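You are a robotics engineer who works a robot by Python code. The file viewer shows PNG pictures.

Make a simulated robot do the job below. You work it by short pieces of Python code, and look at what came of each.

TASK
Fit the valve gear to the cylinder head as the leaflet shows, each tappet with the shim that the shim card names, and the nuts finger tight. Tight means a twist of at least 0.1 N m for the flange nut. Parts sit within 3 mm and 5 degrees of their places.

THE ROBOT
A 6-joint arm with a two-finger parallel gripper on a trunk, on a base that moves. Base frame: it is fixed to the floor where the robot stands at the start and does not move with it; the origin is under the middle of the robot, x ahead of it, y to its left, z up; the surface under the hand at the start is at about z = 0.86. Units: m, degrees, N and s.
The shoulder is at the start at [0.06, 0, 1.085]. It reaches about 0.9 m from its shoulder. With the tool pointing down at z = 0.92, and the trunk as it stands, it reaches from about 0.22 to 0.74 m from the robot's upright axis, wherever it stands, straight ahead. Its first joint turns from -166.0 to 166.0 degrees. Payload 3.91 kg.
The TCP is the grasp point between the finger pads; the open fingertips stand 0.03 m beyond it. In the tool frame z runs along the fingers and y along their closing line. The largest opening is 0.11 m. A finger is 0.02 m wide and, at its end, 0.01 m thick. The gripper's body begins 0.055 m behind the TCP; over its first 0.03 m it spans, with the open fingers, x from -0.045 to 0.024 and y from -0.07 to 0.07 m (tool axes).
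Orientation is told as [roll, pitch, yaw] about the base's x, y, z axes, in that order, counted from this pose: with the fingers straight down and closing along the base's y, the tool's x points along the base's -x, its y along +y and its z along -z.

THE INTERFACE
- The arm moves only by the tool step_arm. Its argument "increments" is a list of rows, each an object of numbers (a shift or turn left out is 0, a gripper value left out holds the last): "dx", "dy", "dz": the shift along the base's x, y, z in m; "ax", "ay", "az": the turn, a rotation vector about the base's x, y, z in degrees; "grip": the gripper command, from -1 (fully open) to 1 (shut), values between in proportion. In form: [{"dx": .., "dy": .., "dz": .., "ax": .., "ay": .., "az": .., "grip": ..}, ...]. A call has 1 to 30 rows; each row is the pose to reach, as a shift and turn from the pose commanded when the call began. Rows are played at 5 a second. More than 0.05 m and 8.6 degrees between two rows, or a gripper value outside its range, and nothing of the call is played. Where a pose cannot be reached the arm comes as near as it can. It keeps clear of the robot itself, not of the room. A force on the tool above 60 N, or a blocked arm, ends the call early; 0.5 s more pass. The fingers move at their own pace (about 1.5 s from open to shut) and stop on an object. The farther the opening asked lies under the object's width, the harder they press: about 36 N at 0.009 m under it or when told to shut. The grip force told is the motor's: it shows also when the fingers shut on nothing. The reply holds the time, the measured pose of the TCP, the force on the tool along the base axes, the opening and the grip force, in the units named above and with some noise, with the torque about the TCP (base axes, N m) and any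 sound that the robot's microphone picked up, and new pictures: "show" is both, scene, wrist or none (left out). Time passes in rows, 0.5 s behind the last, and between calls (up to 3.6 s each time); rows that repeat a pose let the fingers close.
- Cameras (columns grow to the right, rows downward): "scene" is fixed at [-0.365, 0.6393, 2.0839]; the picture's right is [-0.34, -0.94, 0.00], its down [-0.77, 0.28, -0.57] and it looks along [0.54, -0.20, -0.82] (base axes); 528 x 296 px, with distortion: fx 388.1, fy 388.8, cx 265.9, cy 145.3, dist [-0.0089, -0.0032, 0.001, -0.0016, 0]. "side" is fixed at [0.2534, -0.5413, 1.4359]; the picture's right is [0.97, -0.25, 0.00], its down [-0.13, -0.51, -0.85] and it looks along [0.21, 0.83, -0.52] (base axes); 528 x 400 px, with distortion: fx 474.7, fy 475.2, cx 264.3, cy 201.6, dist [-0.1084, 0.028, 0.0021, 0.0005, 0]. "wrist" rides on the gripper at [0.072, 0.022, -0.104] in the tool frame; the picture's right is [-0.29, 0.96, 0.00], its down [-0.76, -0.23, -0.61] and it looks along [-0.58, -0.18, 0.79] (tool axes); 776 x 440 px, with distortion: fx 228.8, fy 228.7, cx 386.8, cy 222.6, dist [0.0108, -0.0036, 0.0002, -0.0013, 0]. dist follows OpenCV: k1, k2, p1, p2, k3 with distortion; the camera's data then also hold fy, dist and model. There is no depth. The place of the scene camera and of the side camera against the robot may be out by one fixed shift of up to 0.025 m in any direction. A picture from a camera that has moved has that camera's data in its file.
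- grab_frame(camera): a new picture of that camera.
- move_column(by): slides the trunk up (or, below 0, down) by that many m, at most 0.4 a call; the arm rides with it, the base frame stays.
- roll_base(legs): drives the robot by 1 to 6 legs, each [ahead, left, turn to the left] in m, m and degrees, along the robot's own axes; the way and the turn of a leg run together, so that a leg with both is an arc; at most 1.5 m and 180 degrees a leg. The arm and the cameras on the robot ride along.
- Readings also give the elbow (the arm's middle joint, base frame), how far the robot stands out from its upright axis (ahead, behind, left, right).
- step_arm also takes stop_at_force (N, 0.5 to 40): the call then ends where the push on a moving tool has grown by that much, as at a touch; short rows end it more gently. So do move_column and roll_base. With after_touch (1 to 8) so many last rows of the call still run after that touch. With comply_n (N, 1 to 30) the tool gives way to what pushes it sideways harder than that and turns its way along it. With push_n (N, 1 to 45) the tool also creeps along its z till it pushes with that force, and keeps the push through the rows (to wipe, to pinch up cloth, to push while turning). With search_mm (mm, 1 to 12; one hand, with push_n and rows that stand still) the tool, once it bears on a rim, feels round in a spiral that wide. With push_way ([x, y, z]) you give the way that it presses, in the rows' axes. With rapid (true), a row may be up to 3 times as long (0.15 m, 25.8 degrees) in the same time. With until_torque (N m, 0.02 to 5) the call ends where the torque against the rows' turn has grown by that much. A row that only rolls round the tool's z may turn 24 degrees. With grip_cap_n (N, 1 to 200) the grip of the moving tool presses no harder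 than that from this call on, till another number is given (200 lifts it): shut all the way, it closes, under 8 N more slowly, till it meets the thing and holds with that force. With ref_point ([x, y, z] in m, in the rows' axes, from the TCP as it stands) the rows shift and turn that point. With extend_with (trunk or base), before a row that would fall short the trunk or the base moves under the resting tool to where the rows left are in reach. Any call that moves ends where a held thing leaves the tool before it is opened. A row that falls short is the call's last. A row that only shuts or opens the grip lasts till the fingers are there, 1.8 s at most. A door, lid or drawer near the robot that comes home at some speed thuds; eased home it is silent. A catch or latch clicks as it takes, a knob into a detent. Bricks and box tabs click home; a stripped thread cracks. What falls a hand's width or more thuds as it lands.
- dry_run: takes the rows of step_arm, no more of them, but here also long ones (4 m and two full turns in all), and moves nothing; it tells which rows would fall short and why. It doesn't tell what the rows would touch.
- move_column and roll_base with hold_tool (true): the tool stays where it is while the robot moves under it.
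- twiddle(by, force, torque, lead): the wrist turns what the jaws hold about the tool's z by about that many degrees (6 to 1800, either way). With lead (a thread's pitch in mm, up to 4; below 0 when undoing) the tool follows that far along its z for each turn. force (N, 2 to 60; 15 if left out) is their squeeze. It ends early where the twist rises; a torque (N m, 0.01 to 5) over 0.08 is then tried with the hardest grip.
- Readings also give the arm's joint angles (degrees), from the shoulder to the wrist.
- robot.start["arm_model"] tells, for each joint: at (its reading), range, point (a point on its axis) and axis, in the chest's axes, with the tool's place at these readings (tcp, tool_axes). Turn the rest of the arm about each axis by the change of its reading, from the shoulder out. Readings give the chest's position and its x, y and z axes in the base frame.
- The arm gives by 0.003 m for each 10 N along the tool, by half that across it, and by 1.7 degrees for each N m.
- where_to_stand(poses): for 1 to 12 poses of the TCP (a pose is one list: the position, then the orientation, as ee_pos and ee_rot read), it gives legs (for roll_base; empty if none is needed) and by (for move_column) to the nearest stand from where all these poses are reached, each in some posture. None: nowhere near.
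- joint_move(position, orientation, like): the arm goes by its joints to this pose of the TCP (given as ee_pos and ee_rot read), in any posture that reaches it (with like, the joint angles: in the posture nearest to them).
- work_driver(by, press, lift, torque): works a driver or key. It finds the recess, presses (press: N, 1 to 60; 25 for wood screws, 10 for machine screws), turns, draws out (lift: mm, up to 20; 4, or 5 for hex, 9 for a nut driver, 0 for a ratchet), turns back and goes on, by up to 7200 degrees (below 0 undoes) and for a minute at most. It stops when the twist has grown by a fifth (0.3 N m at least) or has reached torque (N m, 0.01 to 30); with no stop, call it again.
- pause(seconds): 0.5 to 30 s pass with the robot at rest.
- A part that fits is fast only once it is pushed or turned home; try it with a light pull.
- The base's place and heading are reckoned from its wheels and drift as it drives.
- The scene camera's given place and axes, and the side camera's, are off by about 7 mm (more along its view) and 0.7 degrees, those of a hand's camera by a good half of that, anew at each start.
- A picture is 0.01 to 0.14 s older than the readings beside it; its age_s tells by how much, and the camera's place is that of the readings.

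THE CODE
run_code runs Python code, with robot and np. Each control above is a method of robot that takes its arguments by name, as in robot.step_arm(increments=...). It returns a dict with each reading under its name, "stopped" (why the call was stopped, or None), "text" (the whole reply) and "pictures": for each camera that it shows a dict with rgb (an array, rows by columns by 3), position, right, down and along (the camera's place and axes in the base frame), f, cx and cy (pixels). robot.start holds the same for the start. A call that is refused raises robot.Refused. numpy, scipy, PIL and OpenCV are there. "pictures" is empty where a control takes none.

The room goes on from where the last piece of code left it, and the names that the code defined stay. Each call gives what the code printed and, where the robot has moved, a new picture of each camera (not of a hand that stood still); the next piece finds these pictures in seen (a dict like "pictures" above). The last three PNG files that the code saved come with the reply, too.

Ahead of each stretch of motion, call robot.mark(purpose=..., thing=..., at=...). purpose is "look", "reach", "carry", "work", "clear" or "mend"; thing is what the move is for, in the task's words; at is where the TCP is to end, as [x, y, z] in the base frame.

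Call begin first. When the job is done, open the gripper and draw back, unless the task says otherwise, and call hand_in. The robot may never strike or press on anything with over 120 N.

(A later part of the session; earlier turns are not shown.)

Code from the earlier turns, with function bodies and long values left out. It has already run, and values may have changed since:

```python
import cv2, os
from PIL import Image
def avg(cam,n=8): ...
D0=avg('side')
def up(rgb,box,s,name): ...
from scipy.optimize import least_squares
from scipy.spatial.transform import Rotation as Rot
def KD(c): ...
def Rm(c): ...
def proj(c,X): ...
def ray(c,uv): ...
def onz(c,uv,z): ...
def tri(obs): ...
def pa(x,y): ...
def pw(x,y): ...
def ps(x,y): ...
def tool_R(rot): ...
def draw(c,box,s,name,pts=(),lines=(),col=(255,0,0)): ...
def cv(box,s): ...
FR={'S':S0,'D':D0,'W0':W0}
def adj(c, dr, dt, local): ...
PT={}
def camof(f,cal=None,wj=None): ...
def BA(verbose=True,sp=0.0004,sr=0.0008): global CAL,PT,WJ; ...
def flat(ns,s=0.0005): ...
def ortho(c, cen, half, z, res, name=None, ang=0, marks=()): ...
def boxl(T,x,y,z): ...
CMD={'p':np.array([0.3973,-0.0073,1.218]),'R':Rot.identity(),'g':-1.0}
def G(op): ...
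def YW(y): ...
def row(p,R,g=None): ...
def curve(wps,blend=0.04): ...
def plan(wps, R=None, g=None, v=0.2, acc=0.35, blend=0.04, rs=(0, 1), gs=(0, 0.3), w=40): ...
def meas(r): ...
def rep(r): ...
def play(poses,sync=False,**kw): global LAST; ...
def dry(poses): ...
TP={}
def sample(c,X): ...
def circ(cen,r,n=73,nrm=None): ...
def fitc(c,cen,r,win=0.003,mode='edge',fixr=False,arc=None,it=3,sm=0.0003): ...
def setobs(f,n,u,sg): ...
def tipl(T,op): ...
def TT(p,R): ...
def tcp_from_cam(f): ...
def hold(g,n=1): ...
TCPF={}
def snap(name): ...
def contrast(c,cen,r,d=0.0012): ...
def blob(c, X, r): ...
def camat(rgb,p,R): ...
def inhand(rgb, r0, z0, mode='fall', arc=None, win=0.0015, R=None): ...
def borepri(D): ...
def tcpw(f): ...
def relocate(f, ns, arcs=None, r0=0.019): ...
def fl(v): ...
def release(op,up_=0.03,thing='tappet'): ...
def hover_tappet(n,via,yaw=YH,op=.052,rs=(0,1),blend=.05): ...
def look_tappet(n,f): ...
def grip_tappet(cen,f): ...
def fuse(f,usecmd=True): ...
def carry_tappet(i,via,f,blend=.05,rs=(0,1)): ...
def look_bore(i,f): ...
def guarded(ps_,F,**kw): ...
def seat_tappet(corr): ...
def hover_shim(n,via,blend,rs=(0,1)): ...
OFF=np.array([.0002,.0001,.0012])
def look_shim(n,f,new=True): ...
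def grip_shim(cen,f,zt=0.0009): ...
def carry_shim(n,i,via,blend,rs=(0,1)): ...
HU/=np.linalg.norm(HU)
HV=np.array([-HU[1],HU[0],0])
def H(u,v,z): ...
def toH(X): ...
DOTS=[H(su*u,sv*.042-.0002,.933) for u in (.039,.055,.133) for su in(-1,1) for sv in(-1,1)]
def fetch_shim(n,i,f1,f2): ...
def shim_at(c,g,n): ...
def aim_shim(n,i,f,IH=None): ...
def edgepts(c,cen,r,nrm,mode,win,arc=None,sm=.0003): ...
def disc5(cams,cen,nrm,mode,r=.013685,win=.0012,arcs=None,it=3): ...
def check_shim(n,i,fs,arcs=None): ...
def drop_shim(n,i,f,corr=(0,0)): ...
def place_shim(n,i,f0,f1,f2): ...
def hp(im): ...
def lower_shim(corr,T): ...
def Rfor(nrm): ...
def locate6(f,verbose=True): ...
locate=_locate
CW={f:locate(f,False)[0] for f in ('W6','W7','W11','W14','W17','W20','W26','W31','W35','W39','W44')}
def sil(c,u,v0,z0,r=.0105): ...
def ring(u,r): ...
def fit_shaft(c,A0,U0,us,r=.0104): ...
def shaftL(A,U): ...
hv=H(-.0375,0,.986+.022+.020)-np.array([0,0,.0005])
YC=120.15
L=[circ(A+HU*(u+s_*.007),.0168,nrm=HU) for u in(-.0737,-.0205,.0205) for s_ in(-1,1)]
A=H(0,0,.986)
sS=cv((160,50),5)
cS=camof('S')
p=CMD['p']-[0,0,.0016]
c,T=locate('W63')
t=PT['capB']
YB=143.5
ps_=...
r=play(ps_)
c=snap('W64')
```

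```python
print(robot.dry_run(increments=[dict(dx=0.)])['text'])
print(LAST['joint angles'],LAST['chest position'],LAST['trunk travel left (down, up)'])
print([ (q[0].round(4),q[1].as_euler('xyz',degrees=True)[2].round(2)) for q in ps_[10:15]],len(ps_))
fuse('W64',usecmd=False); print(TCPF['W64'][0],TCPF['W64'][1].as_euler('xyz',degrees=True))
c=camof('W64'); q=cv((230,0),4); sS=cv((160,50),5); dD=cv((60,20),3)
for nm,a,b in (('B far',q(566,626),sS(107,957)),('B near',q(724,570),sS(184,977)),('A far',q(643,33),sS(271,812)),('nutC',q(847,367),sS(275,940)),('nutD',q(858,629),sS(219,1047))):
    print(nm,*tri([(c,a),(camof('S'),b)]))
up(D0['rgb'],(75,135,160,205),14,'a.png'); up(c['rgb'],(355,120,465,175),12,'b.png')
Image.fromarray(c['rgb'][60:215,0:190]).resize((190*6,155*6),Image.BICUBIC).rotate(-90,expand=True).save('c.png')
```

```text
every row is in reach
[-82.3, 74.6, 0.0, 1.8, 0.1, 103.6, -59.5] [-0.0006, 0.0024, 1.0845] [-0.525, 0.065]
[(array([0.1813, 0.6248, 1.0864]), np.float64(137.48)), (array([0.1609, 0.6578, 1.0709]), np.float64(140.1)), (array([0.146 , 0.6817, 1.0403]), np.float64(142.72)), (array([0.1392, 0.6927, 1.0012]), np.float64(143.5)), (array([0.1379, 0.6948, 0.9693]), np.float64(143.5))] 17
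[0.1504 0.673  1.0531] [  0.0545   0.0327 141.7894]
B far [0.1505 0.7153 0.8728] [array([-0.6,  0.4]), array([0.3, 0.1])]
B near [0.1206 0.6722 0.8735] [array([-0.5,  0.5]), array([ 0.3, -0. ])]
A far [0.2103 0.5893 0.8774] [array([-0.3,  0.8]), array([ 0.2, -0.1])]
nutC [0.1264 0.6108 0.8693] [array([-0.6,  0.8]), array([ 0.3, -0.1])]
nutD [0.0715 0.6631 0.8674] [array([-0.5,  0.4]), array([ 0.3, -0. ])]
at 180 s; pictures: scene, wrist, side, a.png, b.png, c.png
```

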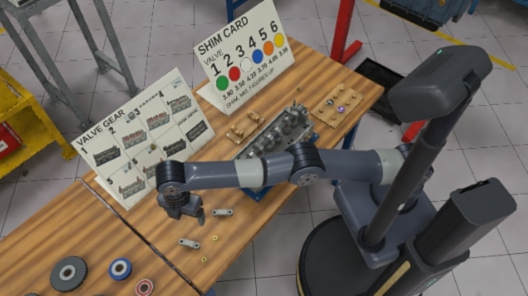

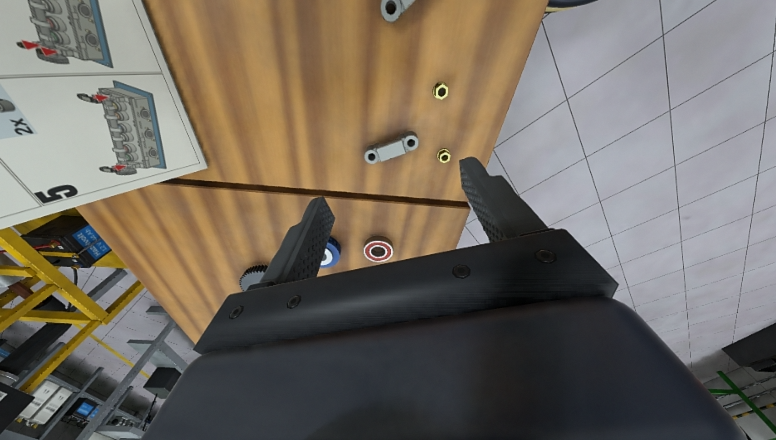

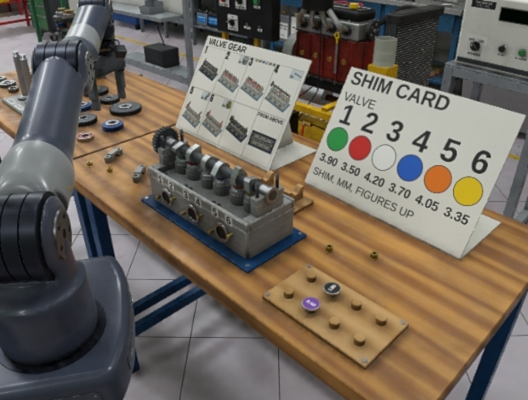

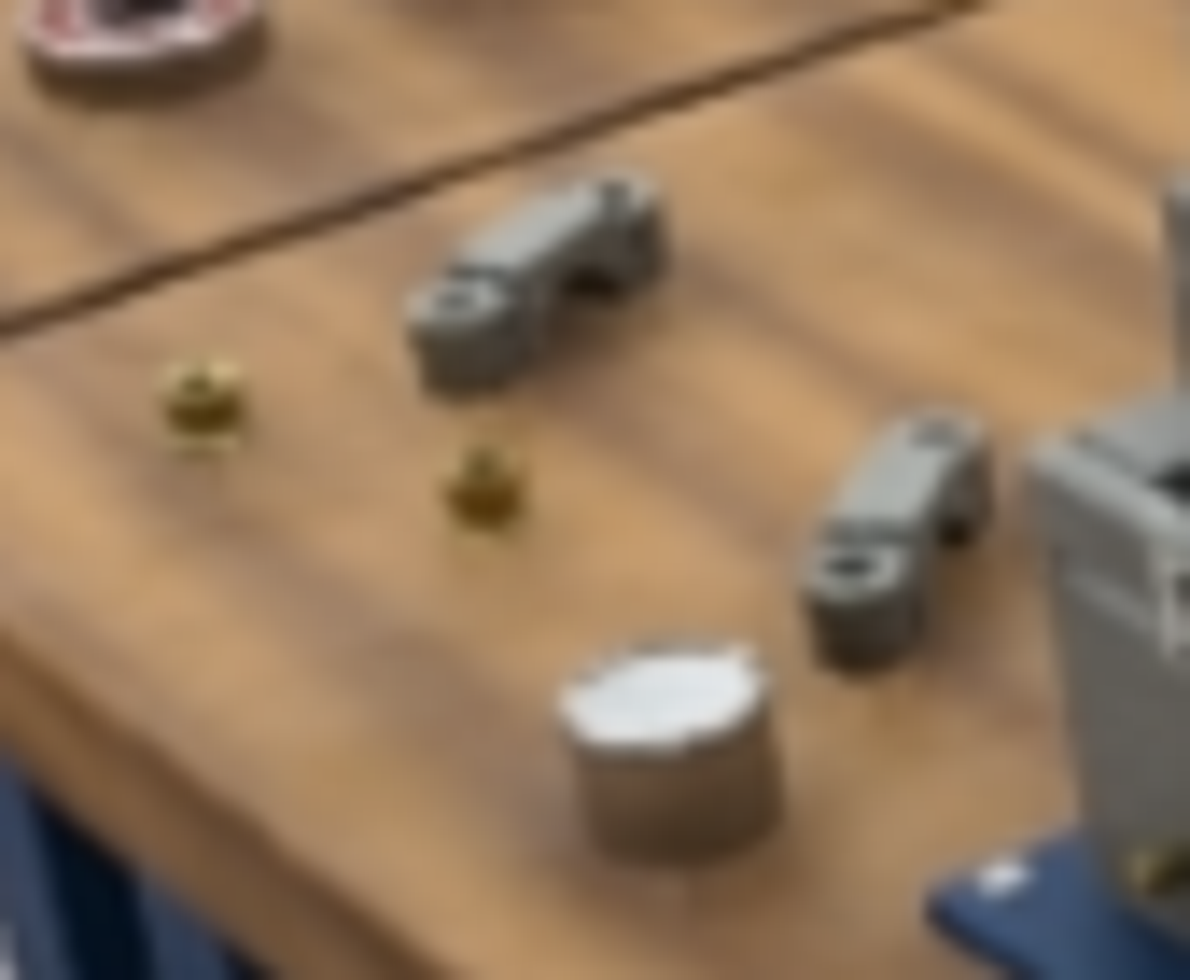

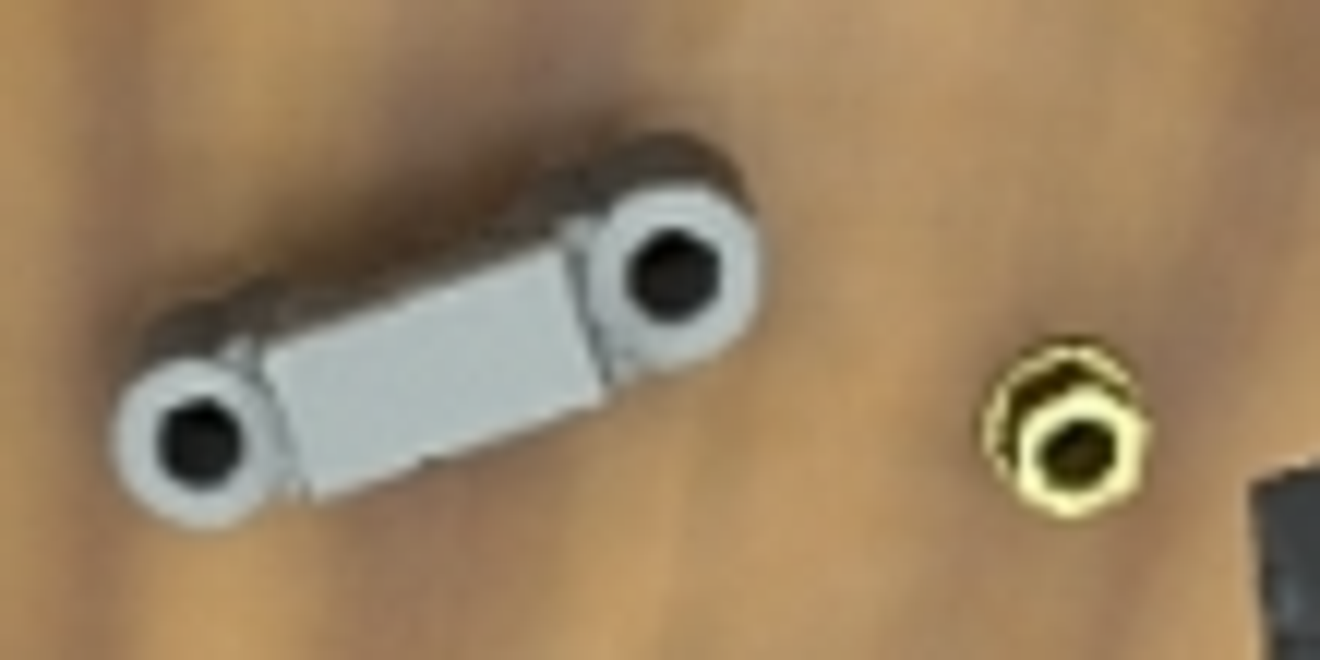

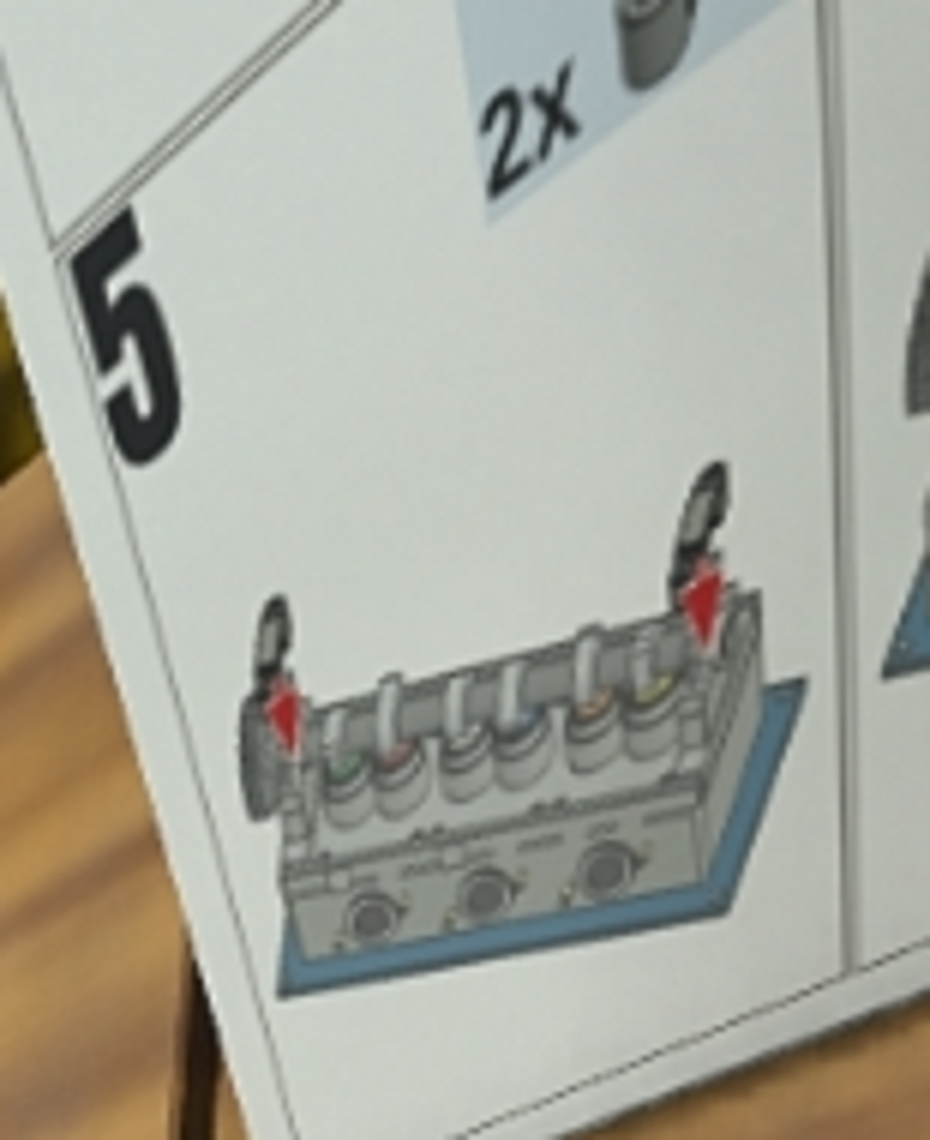

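```python
CMD['p']=np.array([.1507,.673,1.0525]); CMD['R']=YW(141.8)
def lean(yaw,a): return YW(yaw)*Rot.from_euler('y',-a,degrees=True)   # top of the hand toward its camera side
capB=np.array([.1356,.6938,.8675]); RB_=lean(145.2,10); upv=RB_.apply([0,0,1.]); print(upv)
gpB=capB+upv*.0264
hv=gpB+[0,0,.028]-OFF
ps_=plan([hv+[.002,-.008,.05],hv],RB_,v=.12,acc=.25,blend=.04,rs=(0,.6),w=25)
t=robot.dry_run(increments=[row(*q) for q in ps_+[(gpB-OFF,RB_,None)]])['text']; print(t)
if 'every row is in reach' in t:
    robot.mark(purpose='reach',thing='bearing cap',at=fl(gpB))
    r=play(ps_); print(r['joint angles']); c=snap('W65')
    d=np.array([np.cos(np.radians(55.2)),np.sin(np.radians(55.2)),0])
    draw(c,(280,100,520,270),5,'a.png',[],[circ(np.r_[capB[:2],.8735]+s_*.026*d,r_) for s_ in(-1,1) for r_ in(.0046,.01)])
```

```text
[ 0.1426 -0.0991  0.9848]
every row is in reach
t 181.8 pos [0.1386 0.6903 0.9195] err mm [-0.6 -0.8 -0.8] rot [-0.2, -10.0, 145.0] F [-0.4, 0.1, 0.2] M [-0.01, -0.02, -0.01] op 0.0897 gf 0.1 stopped None
  > joints allow a turn about the tool's z of: [230.0, -100.0]
[-80.8, 76.4, 0.0, 21.5, 9.2, 77.6, -66.0]
at 182 s; pictures: scene, wrist, side, a.png
```

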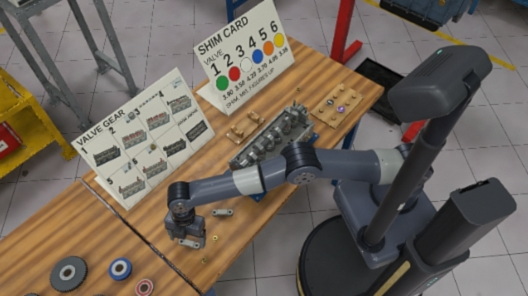

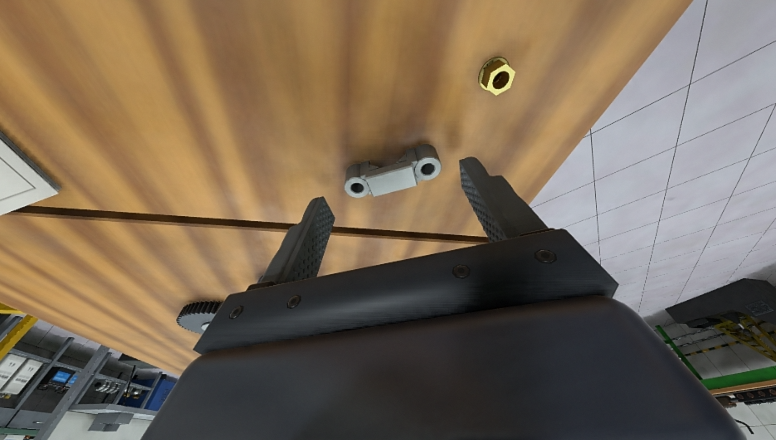

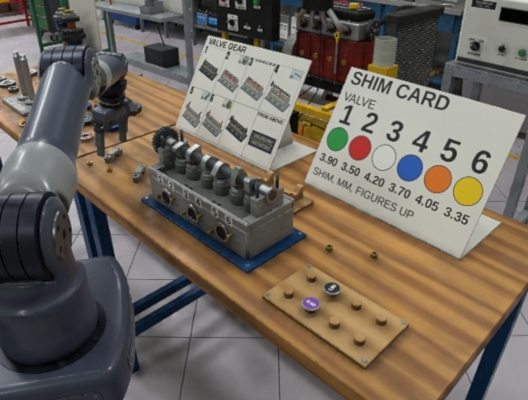

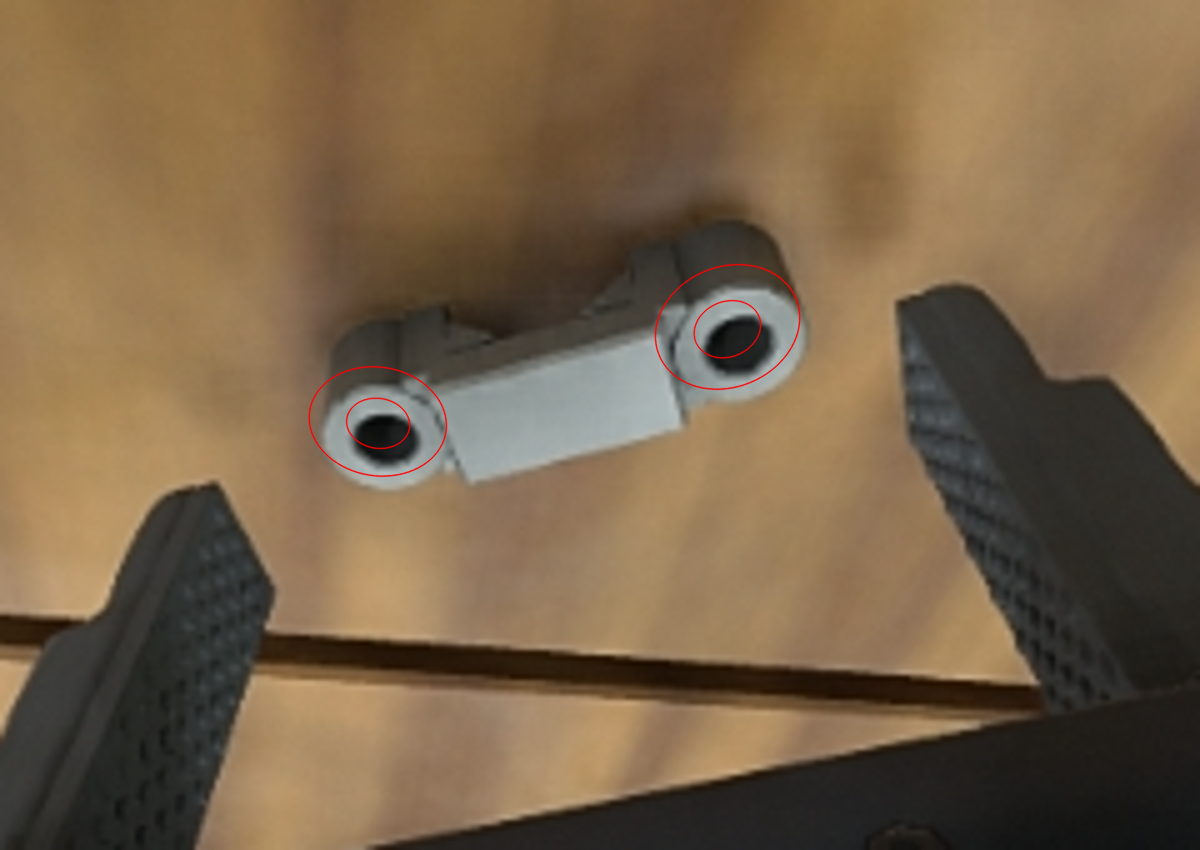

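```python
SP=0.0521
def holes(c,cen,d,z,win=.003):
    Hs=[]
    for s_ in(-1,1):
        g=np.r_[cen[:2],z]+s_*SP/2*d
        h,r_,e=fitc(c,g,.0046,win=win,mode='rise',it=4); o,ro,eo=fitc(c,h,.009,win=.0012,mode='fall'); Hs.append(h); print('   hole r %.2f e %.2f  boss r %.2f e %.2f d'%(r_*1e3,e*1e3,ro*1e3,eo*1e3),((o-h)*1e3).round(2)[:2])
    s=SP/np.linalg.norm(Hs[1]-Hs[0]); Hs=[c['position']+(h-c['position'])*s for h in Hs]; v=Hs[1]-Hs[0]
    return (Hs[0]+Hs[1])/2,np.degrees(np.arctan2(v[1],v[0])),Hs
c=camof('W65'); cc_,az_,Hs=holes(c,capB+[-.002,.0015,0],d,.8735); print(cc_,az_,cc_-TCPF['W65'][0],TCPF['W65'][1].as_euler('xyz',degrees=True))
# boss height from its lower outline
for h in Hs:
    for hh in (.017,):
        b_,r_,e=fitc(c,h-[0,0,hh],.009,win=.002,mode='rise',fixr=True,arc=[(-80,-20)]); dd=b_-c['position']; t=np.linalg.lstsq(dd[:2,None],h[:2]-c['position'][:2],rcond=None)[0][0]; print('height',h[2]-(c['position']+t*dd)[2],e)
draw(c,(320,120,470,220),8,'a.png',[],[circ(h-[0,0,hh],r_) for h in Hs for r_,hh in((.0046,0),(.009,0),(.009,.017))])
```

```text
hole r 4.84 e 0.10  boss r 9.09 e 0.10 d [-0.12 -0.03]
   hole r 4.79 e 0.07  boss r 9.02 e 0.12 d [0.02 0.43]
[0.134  0.6937 0.8762] 55.1673966051029 [-0.0052  0.0028 -0.0449] [ -0.1311 -10.0147 145.1014]
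height 0.018139068526720536 5.5381986335158206e-05
height 0.017640492666014973 9.247540289564555e-05
at 182 s; pictures: a.png
```

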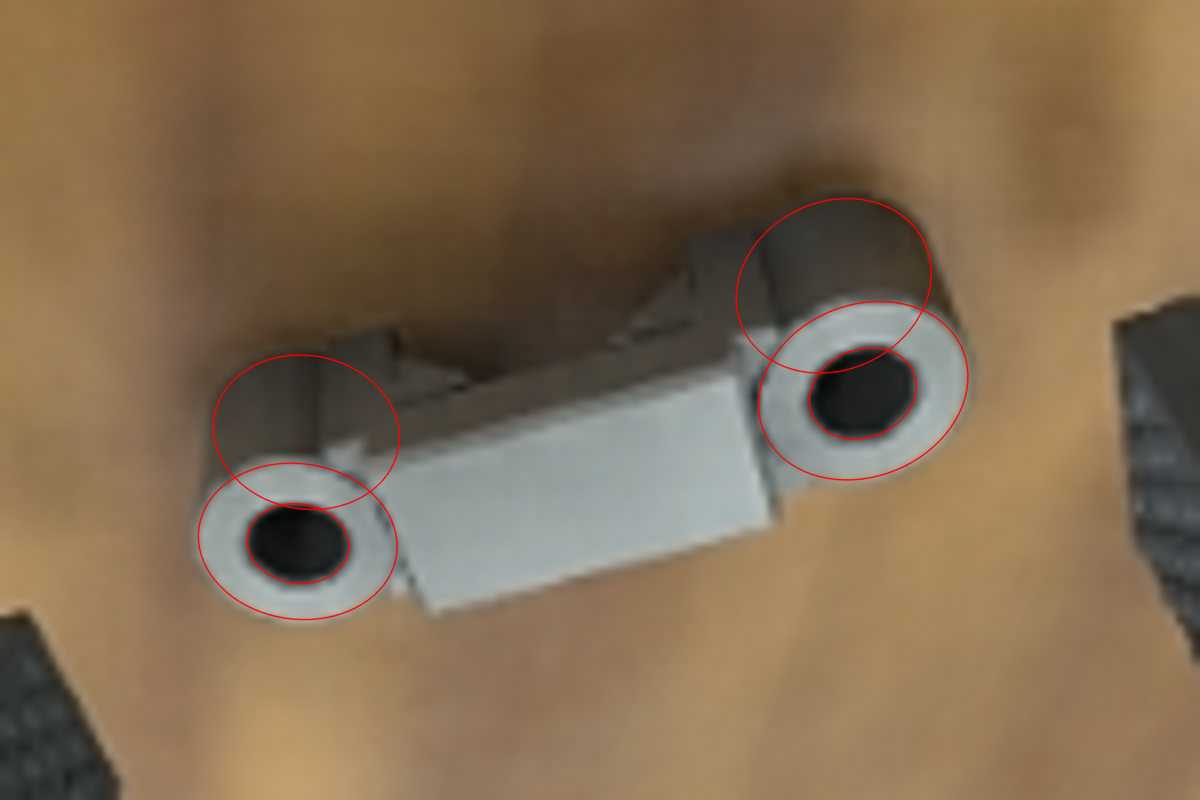

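```python
def grip_cap(cc_,az_,f,R):
    upv=R.apply([0,0,1.]); xt=TT([0,0,0],R)[1][:,0]
    tgt=CMD['p']+(cc_-[0,0,.006]+upv*.026+xt*.0007-TCPF[f][0])
    ps_=plan([tgt+[0,0,.012],tgt],R,v=.06,acc=.15,blend=.008,rs=(0,.5)); ps_+=[(tgt,R,None),(tgt,R,G(.064))]
    return play(ps_)
r=grip_cap(cc_,az_,'W65',lean(145.2,10))
c=snap('W66'); cc2,az2,Hs=holes(c,cc_,d,cc_[2]); T,Rt=TT(*TCPF['W66']); IHc=Rt.T@(cc2-T); print('in hand',IHc*1e3,az2,TCPF['W66'][1].as_euler('xyz',degrees=True))
if .067<r['opening']<.073:
    dyaw=az2+90-TCPF['W66'][1].as_euler('xyz',degrees=True)[2]; print(dyaw)
    Rpl=lean(120.13-dyaw,10); Rt=TT([0,0,0],Rpl)[1]
    ZS=1.0145
    hv=H(.1525,0,ZS+.018+.010)-Rt@IHc-np.array([0,0,.0005])
    robot.mark(purpose='carry',thing='bearing cap',at=fl(H(.1525,0,.9835+.018)-Rt@IHc))
    p=CMD['p']
    ps_=plan([p+[0,-.004,.04],[.17,.60,1.11],np.r_[hv[:2],1.11],hv],Rpl,v=.22,blend=[.02,.06,.04],rs=(.15,.8))
    t=robot.dry_run(increments=[row(*q) for q in ps_])['text']; print(len(ps_),t)
    if 'every row is in reach' in t:
        r=play(ps_); c=snap('W67'); up(c['rgb'],(280,60,520,270),5,'a.png')
```

```text
t 183.7 pos [0.1398 0.689  0.8946] err mm [ 1.5 -2.  -0.3] rot [-0.1, -10.0, 145.0] F [0.0, 0.1, 1.0] M [0.0, -0.05, 0.01] op 0.07 gf 22.9 stopped None
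  > mean force: [-0.05, -0.28, -0.08]
  > joints allow a turn about the tool's z of: [230.0, -100.0]
   hole r 4.80 e 0.10  boss r 8.94 e 0.16 d [-0.2  -0.03]
   hole r 4.95 e 0.13  boss r 8.81 e 0.15 d [0.32 0.13]
in hand [-2.1557 -0.2496 20.3409] 55.50366738230172 [ -0.0362  -9.9923 145.1259]
0.3778032337961861
21 every row is in reach
t 188.2 pos [0.4479 0.1827 1.0617] err mm [ 1.2 -1.6  0. ] rot [-0.2, -10.1, 119.8] F [-0.8, -0.2, -0.9] M [0.0, 0.02, 0.0] op 0.07 gf 23.2 stopped None
  > joints allow a turn about the tool's z of: [270.0, -70.0]
at 188 s; pictures: scene, wrist, side, a.png
```

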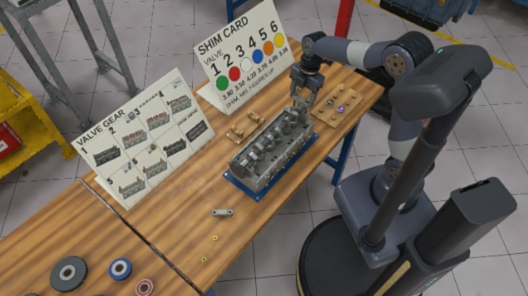

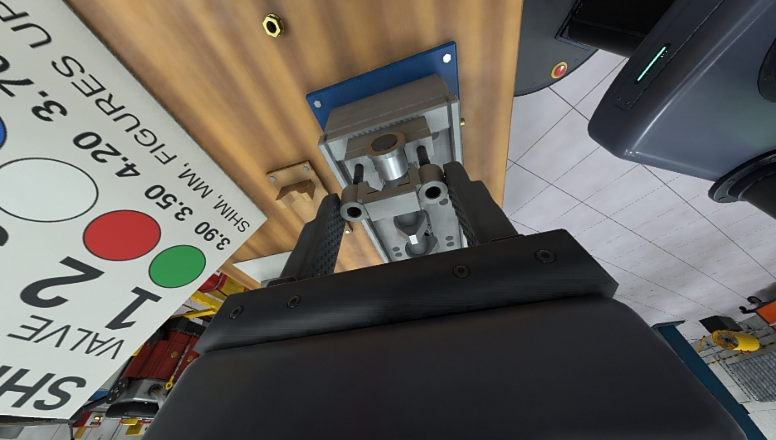

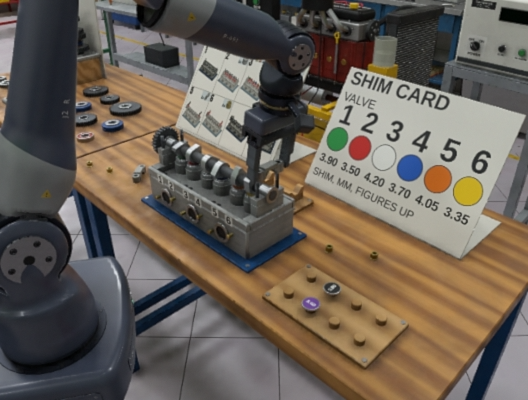

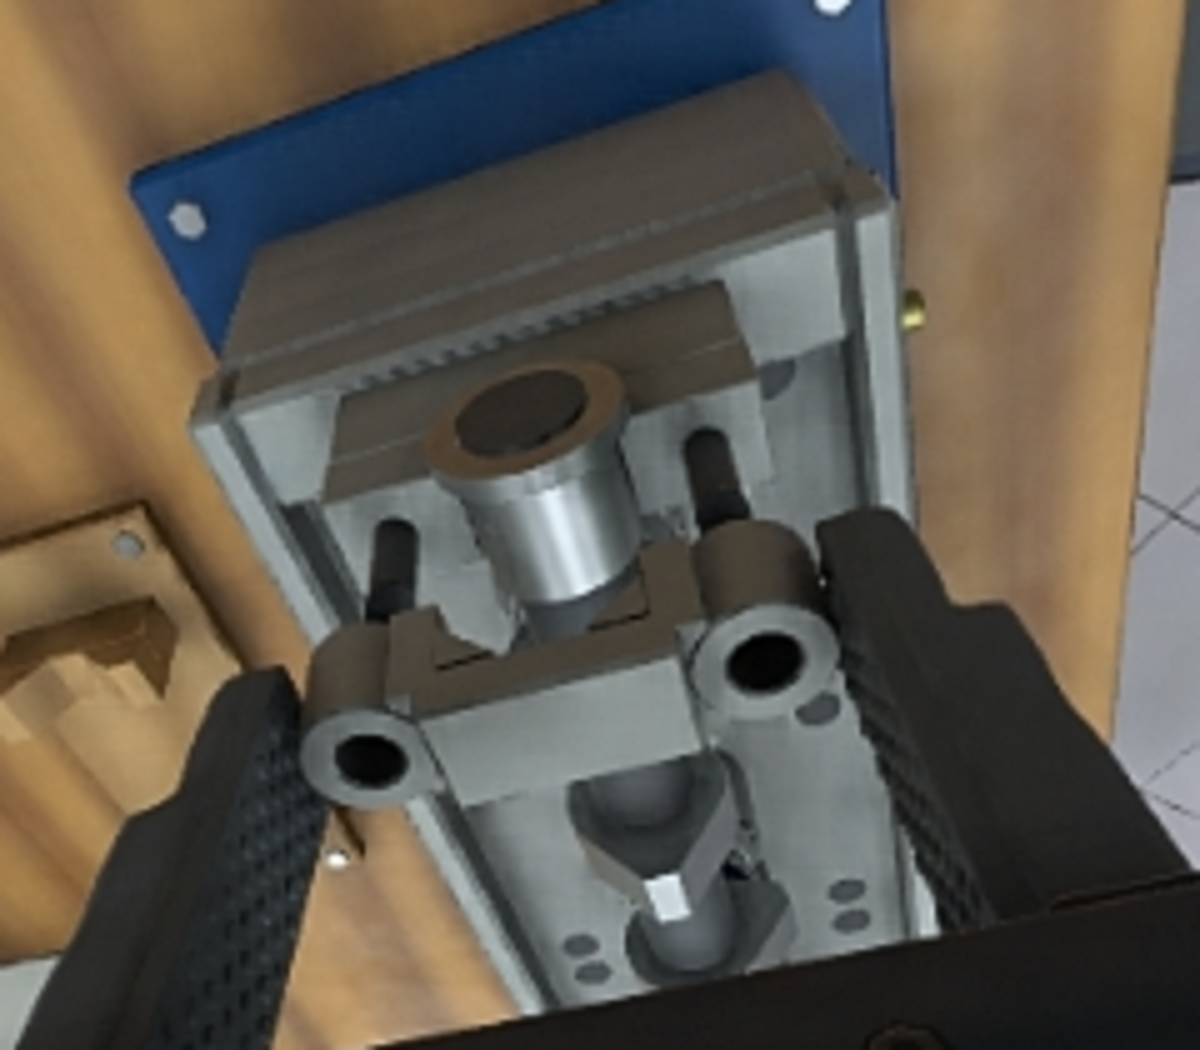

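```python
CS={'W23':locate6('W23',False)[0] if False else camof('W23'),'W20':CW['W20'],'W44':CW['W44'],'W45':locate('W45',False)[0],'W46':locate('W46',False)[0],'W48':locate6('W48',False)[0]}
for sv in(-1,1):
    ob=[]
    for f,c in CS.items():
        g=H(.1525,sv*.026,1.0145); azc=np.degrees(np.arctan2(*(g-c['position'])[[1,0]]))
        cen,r_,e=fitc(c,g,.004,win=.0012,mode='rise',arc=[(azc-100,azc+100)],sm=.00015); ob.append((c,proj(c,cen))); 
        g2=H(.1525,sv*.026,.9835); cb,rb,eb=fitc(c,g2,.0038,win=.0012,mode='rise',arc=[(azc+100,azc+260)],sm=.00015)
        print(sv,f,'top',(toH(cen)*1e3).round(1),round(r_*1e3,2),round(e*1e3,2),'base',(toH(cb)*1e3).round(1),round(rb*1e3,2),round(eb*1e3,2))
    X,e=tri(ob); print('  ->',toH(X))
```

```text
-1 W23 top [ 152.6  -26.3 1014.5] 3.98 0.05 base [152.  -26.4 983.5] 3.73 0.05
-1 W20 top [ 151.9  -26.2 1014.5] 4.0 0.0 base [153.1 -27.2 983.5] 4.98 0.05
-1 W44 top [ 152.   -26.3 1014.5] 3.98 0.0 base [152.8 -27.1 983.5] 4.7 0.05
-1 W45 top [ 152.2  -26.4 1014.5] 3.98 0.1 base [152.5 -26.7 983.5] 4.18 0.06
-1 W46 top [ 153.2  -26.7 1014.5] 3.89 0.12 base [152.4 -26.4 983.5] 4.01 0.1
-1 W48 top [ 152.1  -26.2 1014.5] 3.99 0.05 base [151.5 -26.3 983.5] 3.77 0.04
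  -> [ 0.1523 -0.0263  1.0147]
1 W23 top [ 152.5   26.2 1014.5] 3.8 0.06 base [151.9  26.8 983.5] 3.69 0.05
1 W20 top [ 151.9   25.8 1014.5] 4.01 0.04 base [152.   26.8 983.5] 3.86 0.05
1 W44 top [ 152.    25.7 1014.5] 4.01 0.04 base [152.   26.7 983.5] 3.88 0.05
1 W45 top [ 152.2   25.4 1014.5] 4.33 0.09 base [152.1  26.8 983.5] 3.85 0.05
1 W46 top [ 152.1   26.  1014.5] 4.08 0.05 base [152.2  27.1 983.5] 3.89 0.05
1 W48 top [ 152.1   26.2 1014.5] 4.03 0.05 base [151.3  27.1 983.5] 3.92 0.04
  -> [0.1521 0.0262 1.0138]
at 188 s; pictures: none, as the robot has not moved
```

```python
US_=.15215; ZPED=.9848; SP=.0524
def locate_end(f,su,verbose=True,extra=(),prior=.0015):
    c=camat(FR[f]['rgb'],*TCPF[f]); c0=c
    for it in range(2):
        ob=list(extra)
        for X in DOTS:
            uv=proj(c,X)
            if not(15<uv[0]<760 and 15<uv[1]<262) or (X-c['position'])@c['along']<0.02: continue
            cen,r_,e=fitc(c,X,.0055,win=.0025 if it==0 else .0015,mode='rise',sm=.0004)
            I=sample(c,circ(cen,r_*.4)).mean(1); O=sample(c,circ(cen,r_+.0016)).mean(1)
            if e<.0002 and abs(r_-.0056)<.0005 and np.percentile(O-I,10)>12 and I.std()<6: ob.append((X,proj(c,cen),.25))
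        for sv in(-1,1):
            g=H(su*US_,sv*.0262,ZPED); azc=np.degrees(np.arctan2(*(g-c['position'])[[1,0]]))
            cb,rb,eb=fitc(c,g,.0039,win=.002 if it==0 else .001,mode='rise',arc=[(azc+95,azc+265)],sm=.0002,fixr=True)
            if eb<.00012 and contrast(c,cb,.0039,.0008)>20: ob.append((g,proj(c,cb),.2))
        if su>0:
            for n in('b1','b2'):
                uv=proj(c,PT[n])
                if 10<uv[0]<765 and 10<uv[1]<230: ob.append((PT[n],proj(c,blob(c,PT[n],.008)),.4))
        def cam(x): return adj(c0,Rm(c0)@x[3:],x[:3],False)
        def res(x): return np.r_[np.concatenate([(proj(cam(x),o[0])-o[1])/o[2] for o in ob]),x[:3]/prior,x[3:]/.002]
        s=least_squares(res,np.zeros(6),x_scale=.001,loss='soft_l1',f_scale=2); c=cam(s.x)
    T=c['position']+Rot.from_rotvec(s.x[3:]).apply(TCPF[f][0]-c0['position'])
    if verbose: print('marks',[(tuple((toH(o[0])[:2]*1e3).round()),(proj(c,o[0])-o[1]).round(1)) for o in ob],'\n tcp-cmd',((T-TP[f][0])*1e3).round(2),'rot',np.degrees(s.x[3:]).round(2))
    return c,T
def aim_cap(f,su,IH):
    c,T=locate_end(f,su); Rt=TT(*TCPF[f])[1]; g=T+Rt@IH
    cc_,az_,Hs=holes(c,g,HV,g[2],win=.0015); print('cap at',(toH(cc_)*1e3).round(2),'az',az_,'in hand',Rt.T@(cc_-T)*1e3)
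    L=[circ(h-[0,0,hh],r_) for h in Hs for r_,hh in((.0047,0),(.009,.018))]+[circ(H(su*US_,sv*.0262,z),.004) for sv in(-1,1) for z in(ZPED,1.0143)]
    draw(c,(320,110,470,240),8,'a.png',[],L)
    # lower rim of the bosses: shows any pitch
    for h in Hs:
        azc=np.degrees(np.arctan2(*(h-c['position'])[[1,0]])); b_,r_,e=fitc(c,h-[0,0,.0179],.009,win=.0012,mode='edge',fixr=True,arc=[(azc+130,azc+230)]); print('   lower rim',((b_-h)@np.array([HU,HV]).T*1e3).round(2),round(e*1e3,2))
    return cc_,az_,T
cc_,az_,T=aim_cap('W67',1,IHc)
```

```text
marks [((np.float64(152.0), np.float64(-26.0)), array([ 0.1, -0.1])), ((np.float64(152.0), np.float64(26.0)), array([-0.1, -0. ])), ((np.float64(174.0), np.float64(74.0)), array([-0.1,  0.6])), ((np.float64(175.0), np.float64(-74.0)), array([0.1, 0.3]))] 
 tcp-cmd [ 1.24 -2.38 -1.21] rot [ 0.08 -0.01  0.01]
   hole r 4.87 e 0.10  boss r 8.93 e 0.10 d [-0.07 -0.01]
   hole r 4.97 e 0.10  boss r 8.83 e 0.10 d [ 0.33 -0.03]
cap at [ 154.73   -0.03 1040.45] az 30.175376835374664 in hand [-2.5445 -0.2896 20.762 ]
   lower rim [ 0.25 -0.14] 0.12
   lower rim [0.51 0.01] 0.17
at 188 s; pictures: a.png
```

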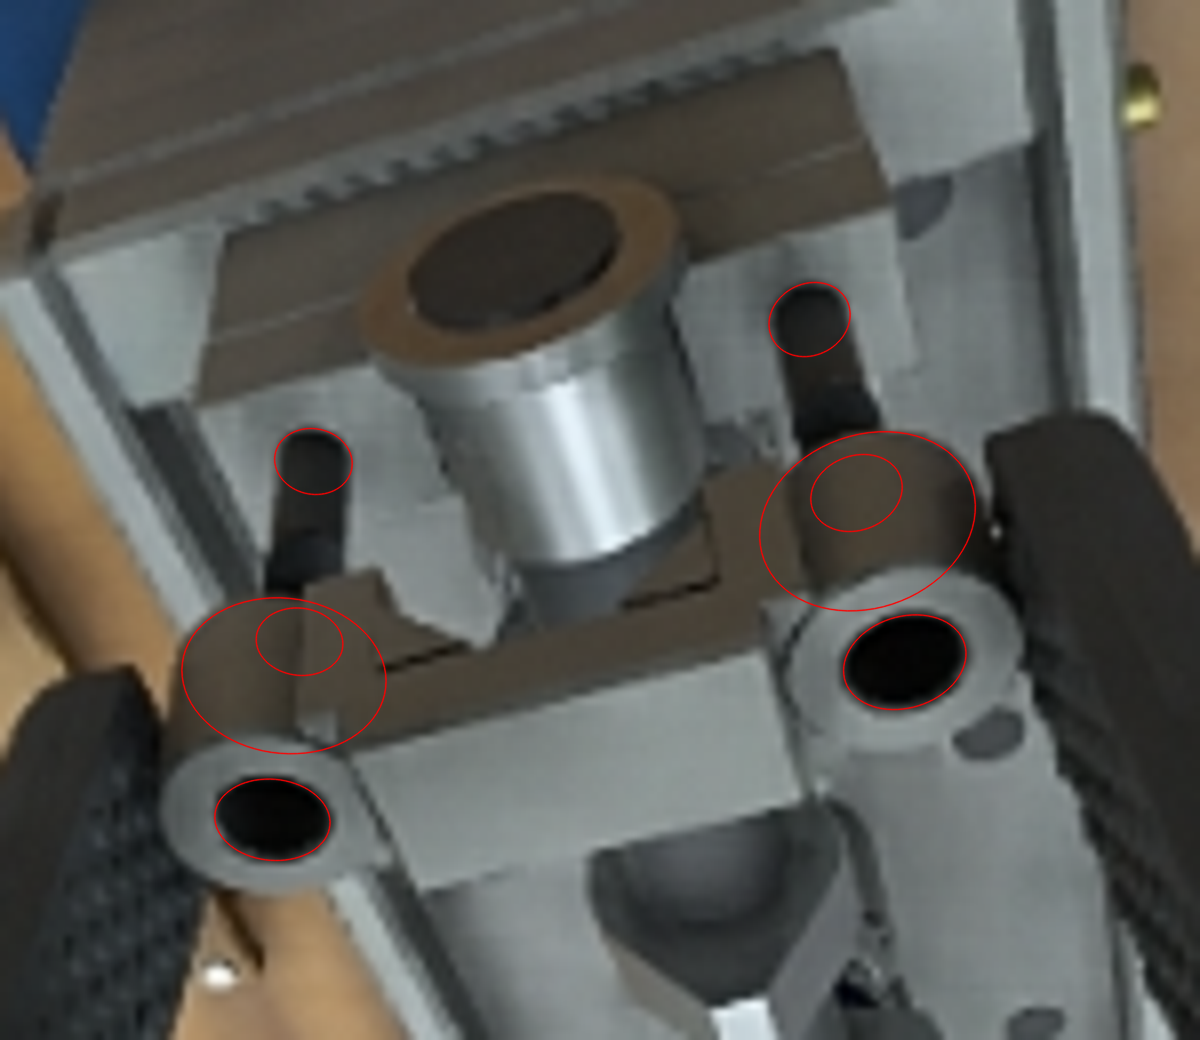

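```python
CMD['p']=CMD['p']+[.0009,-.002,-.0016]
def cap_down(cc_,su,z):
    corr=H(su*US_,0,z)-cc_; p=CMD['p']+corr
    return play(plan([p+[0,0,.002],p],v=.03,acc=.1,blend=.002)+[(p,CMD['R'],None)])
cap_down(cc_+HU*.0002,1,1.0143+.018+.002); snap('W68'); cc_,az_,T=aim_cap('W68',1,IHc)
corr=(H(US_,0,0)-cc_-HU*.0002); corr[2]=0; print(corr*1e3)
if np.linalg.norm(corr)<.0012 and abs(az_-30.13)<.6:
    p=CMD['p']+corr*.8; dz=cc_[2]-(ZPED+.018)
    r=guarded(plan([p-[0,0,.0005],p-[0,0,dz-.003]],v=.02,acc=.1,blend=.0003)+[(p-[0,0,dz+k],CMD['R'],None) for k in(-.0015,0,.0015,.003)],6)
    c=snap('W69'); up(c['rgb'],(300,110,490,260),6,'b.png'); print(toH(TCPF['W69'][0]),'went down',p[2]-CMD['p'][2],'of',dz)
```

```text
t 189.3 pos [0.4467 0.1867 1.0559] err mm [0.5 2.  2. ] rot [-0.2, -10.1, 119.8] F [-0.2, 0.2, -0.9] M [0.0, 0.01, -0.01] op 0.07 gf 22.7 stopped None
  > joints allow a turn about the tool's z of: [270.0, -70.0]
marks [((np.float64(39.0), np.float64(-42.0)), array([0.1, 0.3])), ((np.float64(152.0), np.float64(-26.0)), array([ 0. , -0.1])), ((np.float64(152.0), np.float64(26.0)), array([-0. , -0.1])), ((np.float64(174.0), np.float64(74.0)), array([-0.1,  0.4])), ((np.float64(175.0), np.float64(-74.0)), array([-0.2,  0.1]))] 
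 tcp-cmd [ 0.88 -0.61  0.93] rot [0.15 0.01 0.01]
   hole r 4.86 e 0.09  boss r 8.96 e 0.10 d [-0.11  0.03]
   hole r 4.85 e 0.15  boss r 8.86 e 0.14 d [0.39 0.15]
cap at [ 152.16    0.33 1034.5 ] az 30.0325323155472 in hand [-2.7417 -0.2856 21.1361]
   lower rim [ 0.28 -0.17] 0.14
   lower rim [0.46 0.08] 0.24
[-0.3925  0.0108  0.    ]
t 192.7 pos [0.4463 0.1848 1.0243] err mm [0.4 0.1 5.1] rot [-0.2, -10.1, 119.8] F [0.6, 0.2, -1.2] M [-0.04, -0.02, 0.01] op 0.07 gf 23.1 stopped stopped in row 13: the force on the tool changed by as much as was asked; the commanded pose now lies on the row's line, as far along as the tool got
  > joints allow a turn about the tool's z of: [270.0, -60.0]
  > stopped in row 13: the force on the tool changed by as much as was asked; the commanded pose now lies on the row's line, as far along as the tool got
cmd now [0.4459 0.1847 1.0231]
[ 0.1577 -0.0007  1.0243] went down 0.030790508211506307 of 0.0317002826475965
at 193 s; pictures: scene, wrist, side, a.png, b.png
```

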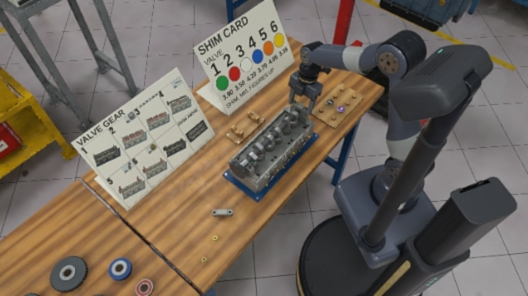

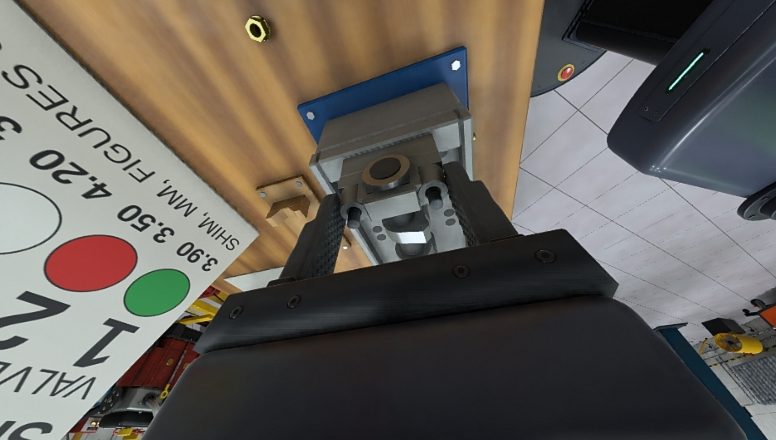

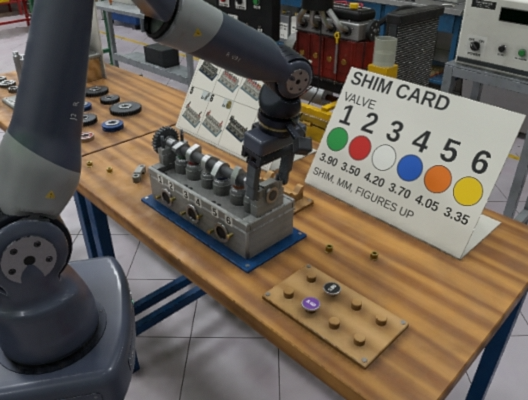

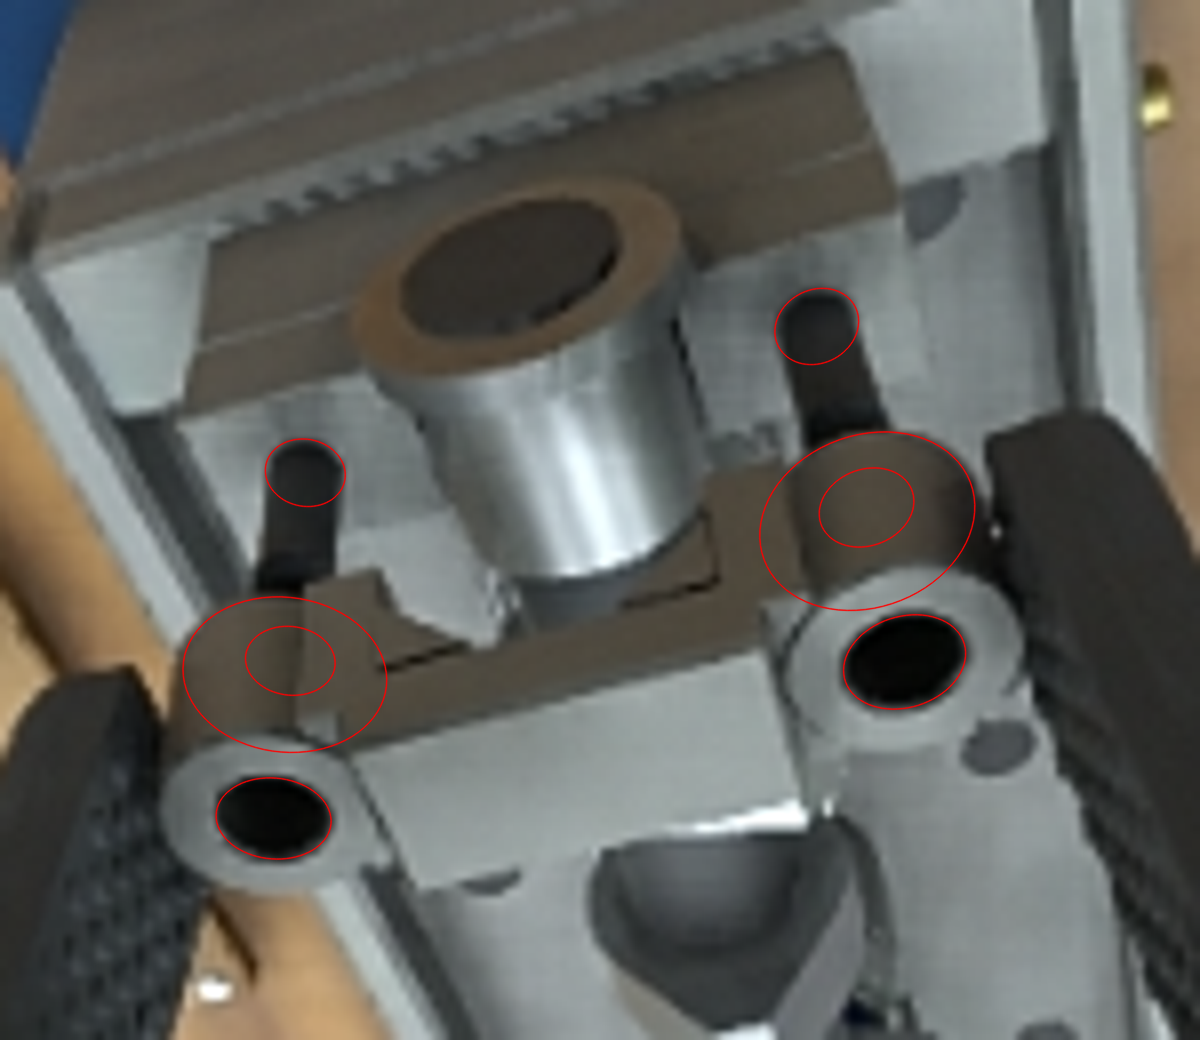

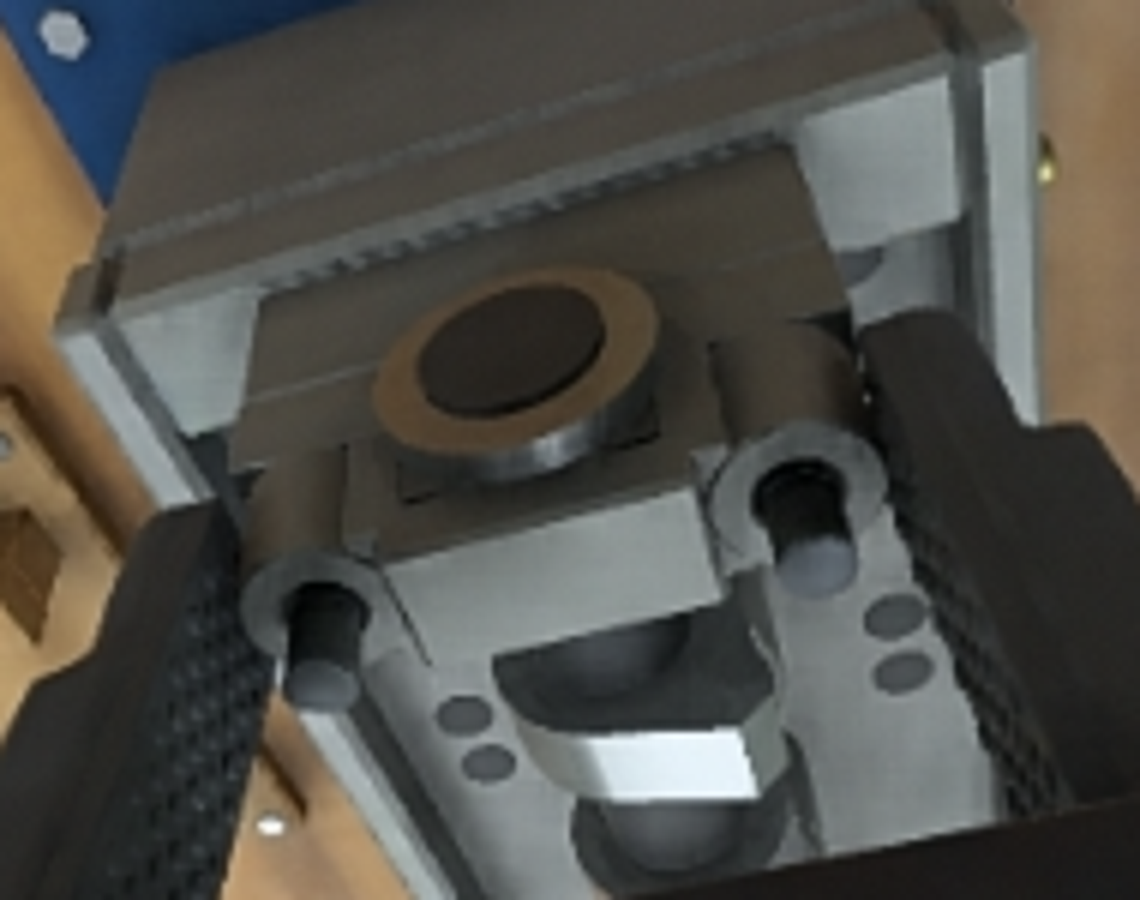

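```python
def nose(u,th,z0=.9846):
    t=np.radians(th); n=HV*np.sin(t)+np.array([0,0,np.cos(t)]); return np.array([H(u-.007,0,z0)+n*.025,H(u+.007,0,z0)+n*.025,H(u+.007,0,z0)])
ims=[]
for f in ('W67','W68','W69'):
    c=locate_end(f,1,False)[0] if f!='W69' else camof(f)
    draw(c,(360,190,470,270),5,'t.png',[],[nose(.1147,th) for th in(0,-30,-60,-90)]); ims.append(np.array(Image.open('t.png')))
Image.fromarray(np.hstack(ims)).save('a.png'); os.remove('t.png')
Dn=robot.grab_frame(camera='side')['pictures']['side']
up(np.vstack([FR['Dn2']['rgb'][120:230,140:310],Dn['rgb'][120:230,140:310]]),(0,0,170,220),6,'b.png')
Sn=robot.grab_frame(camera='scene')['pictures']['scene']; up(Sn['rgb'],(210,85,330,205),9,'c.png')
```

```text
at 193 s; pictures: a.png, b.png, c.png
```

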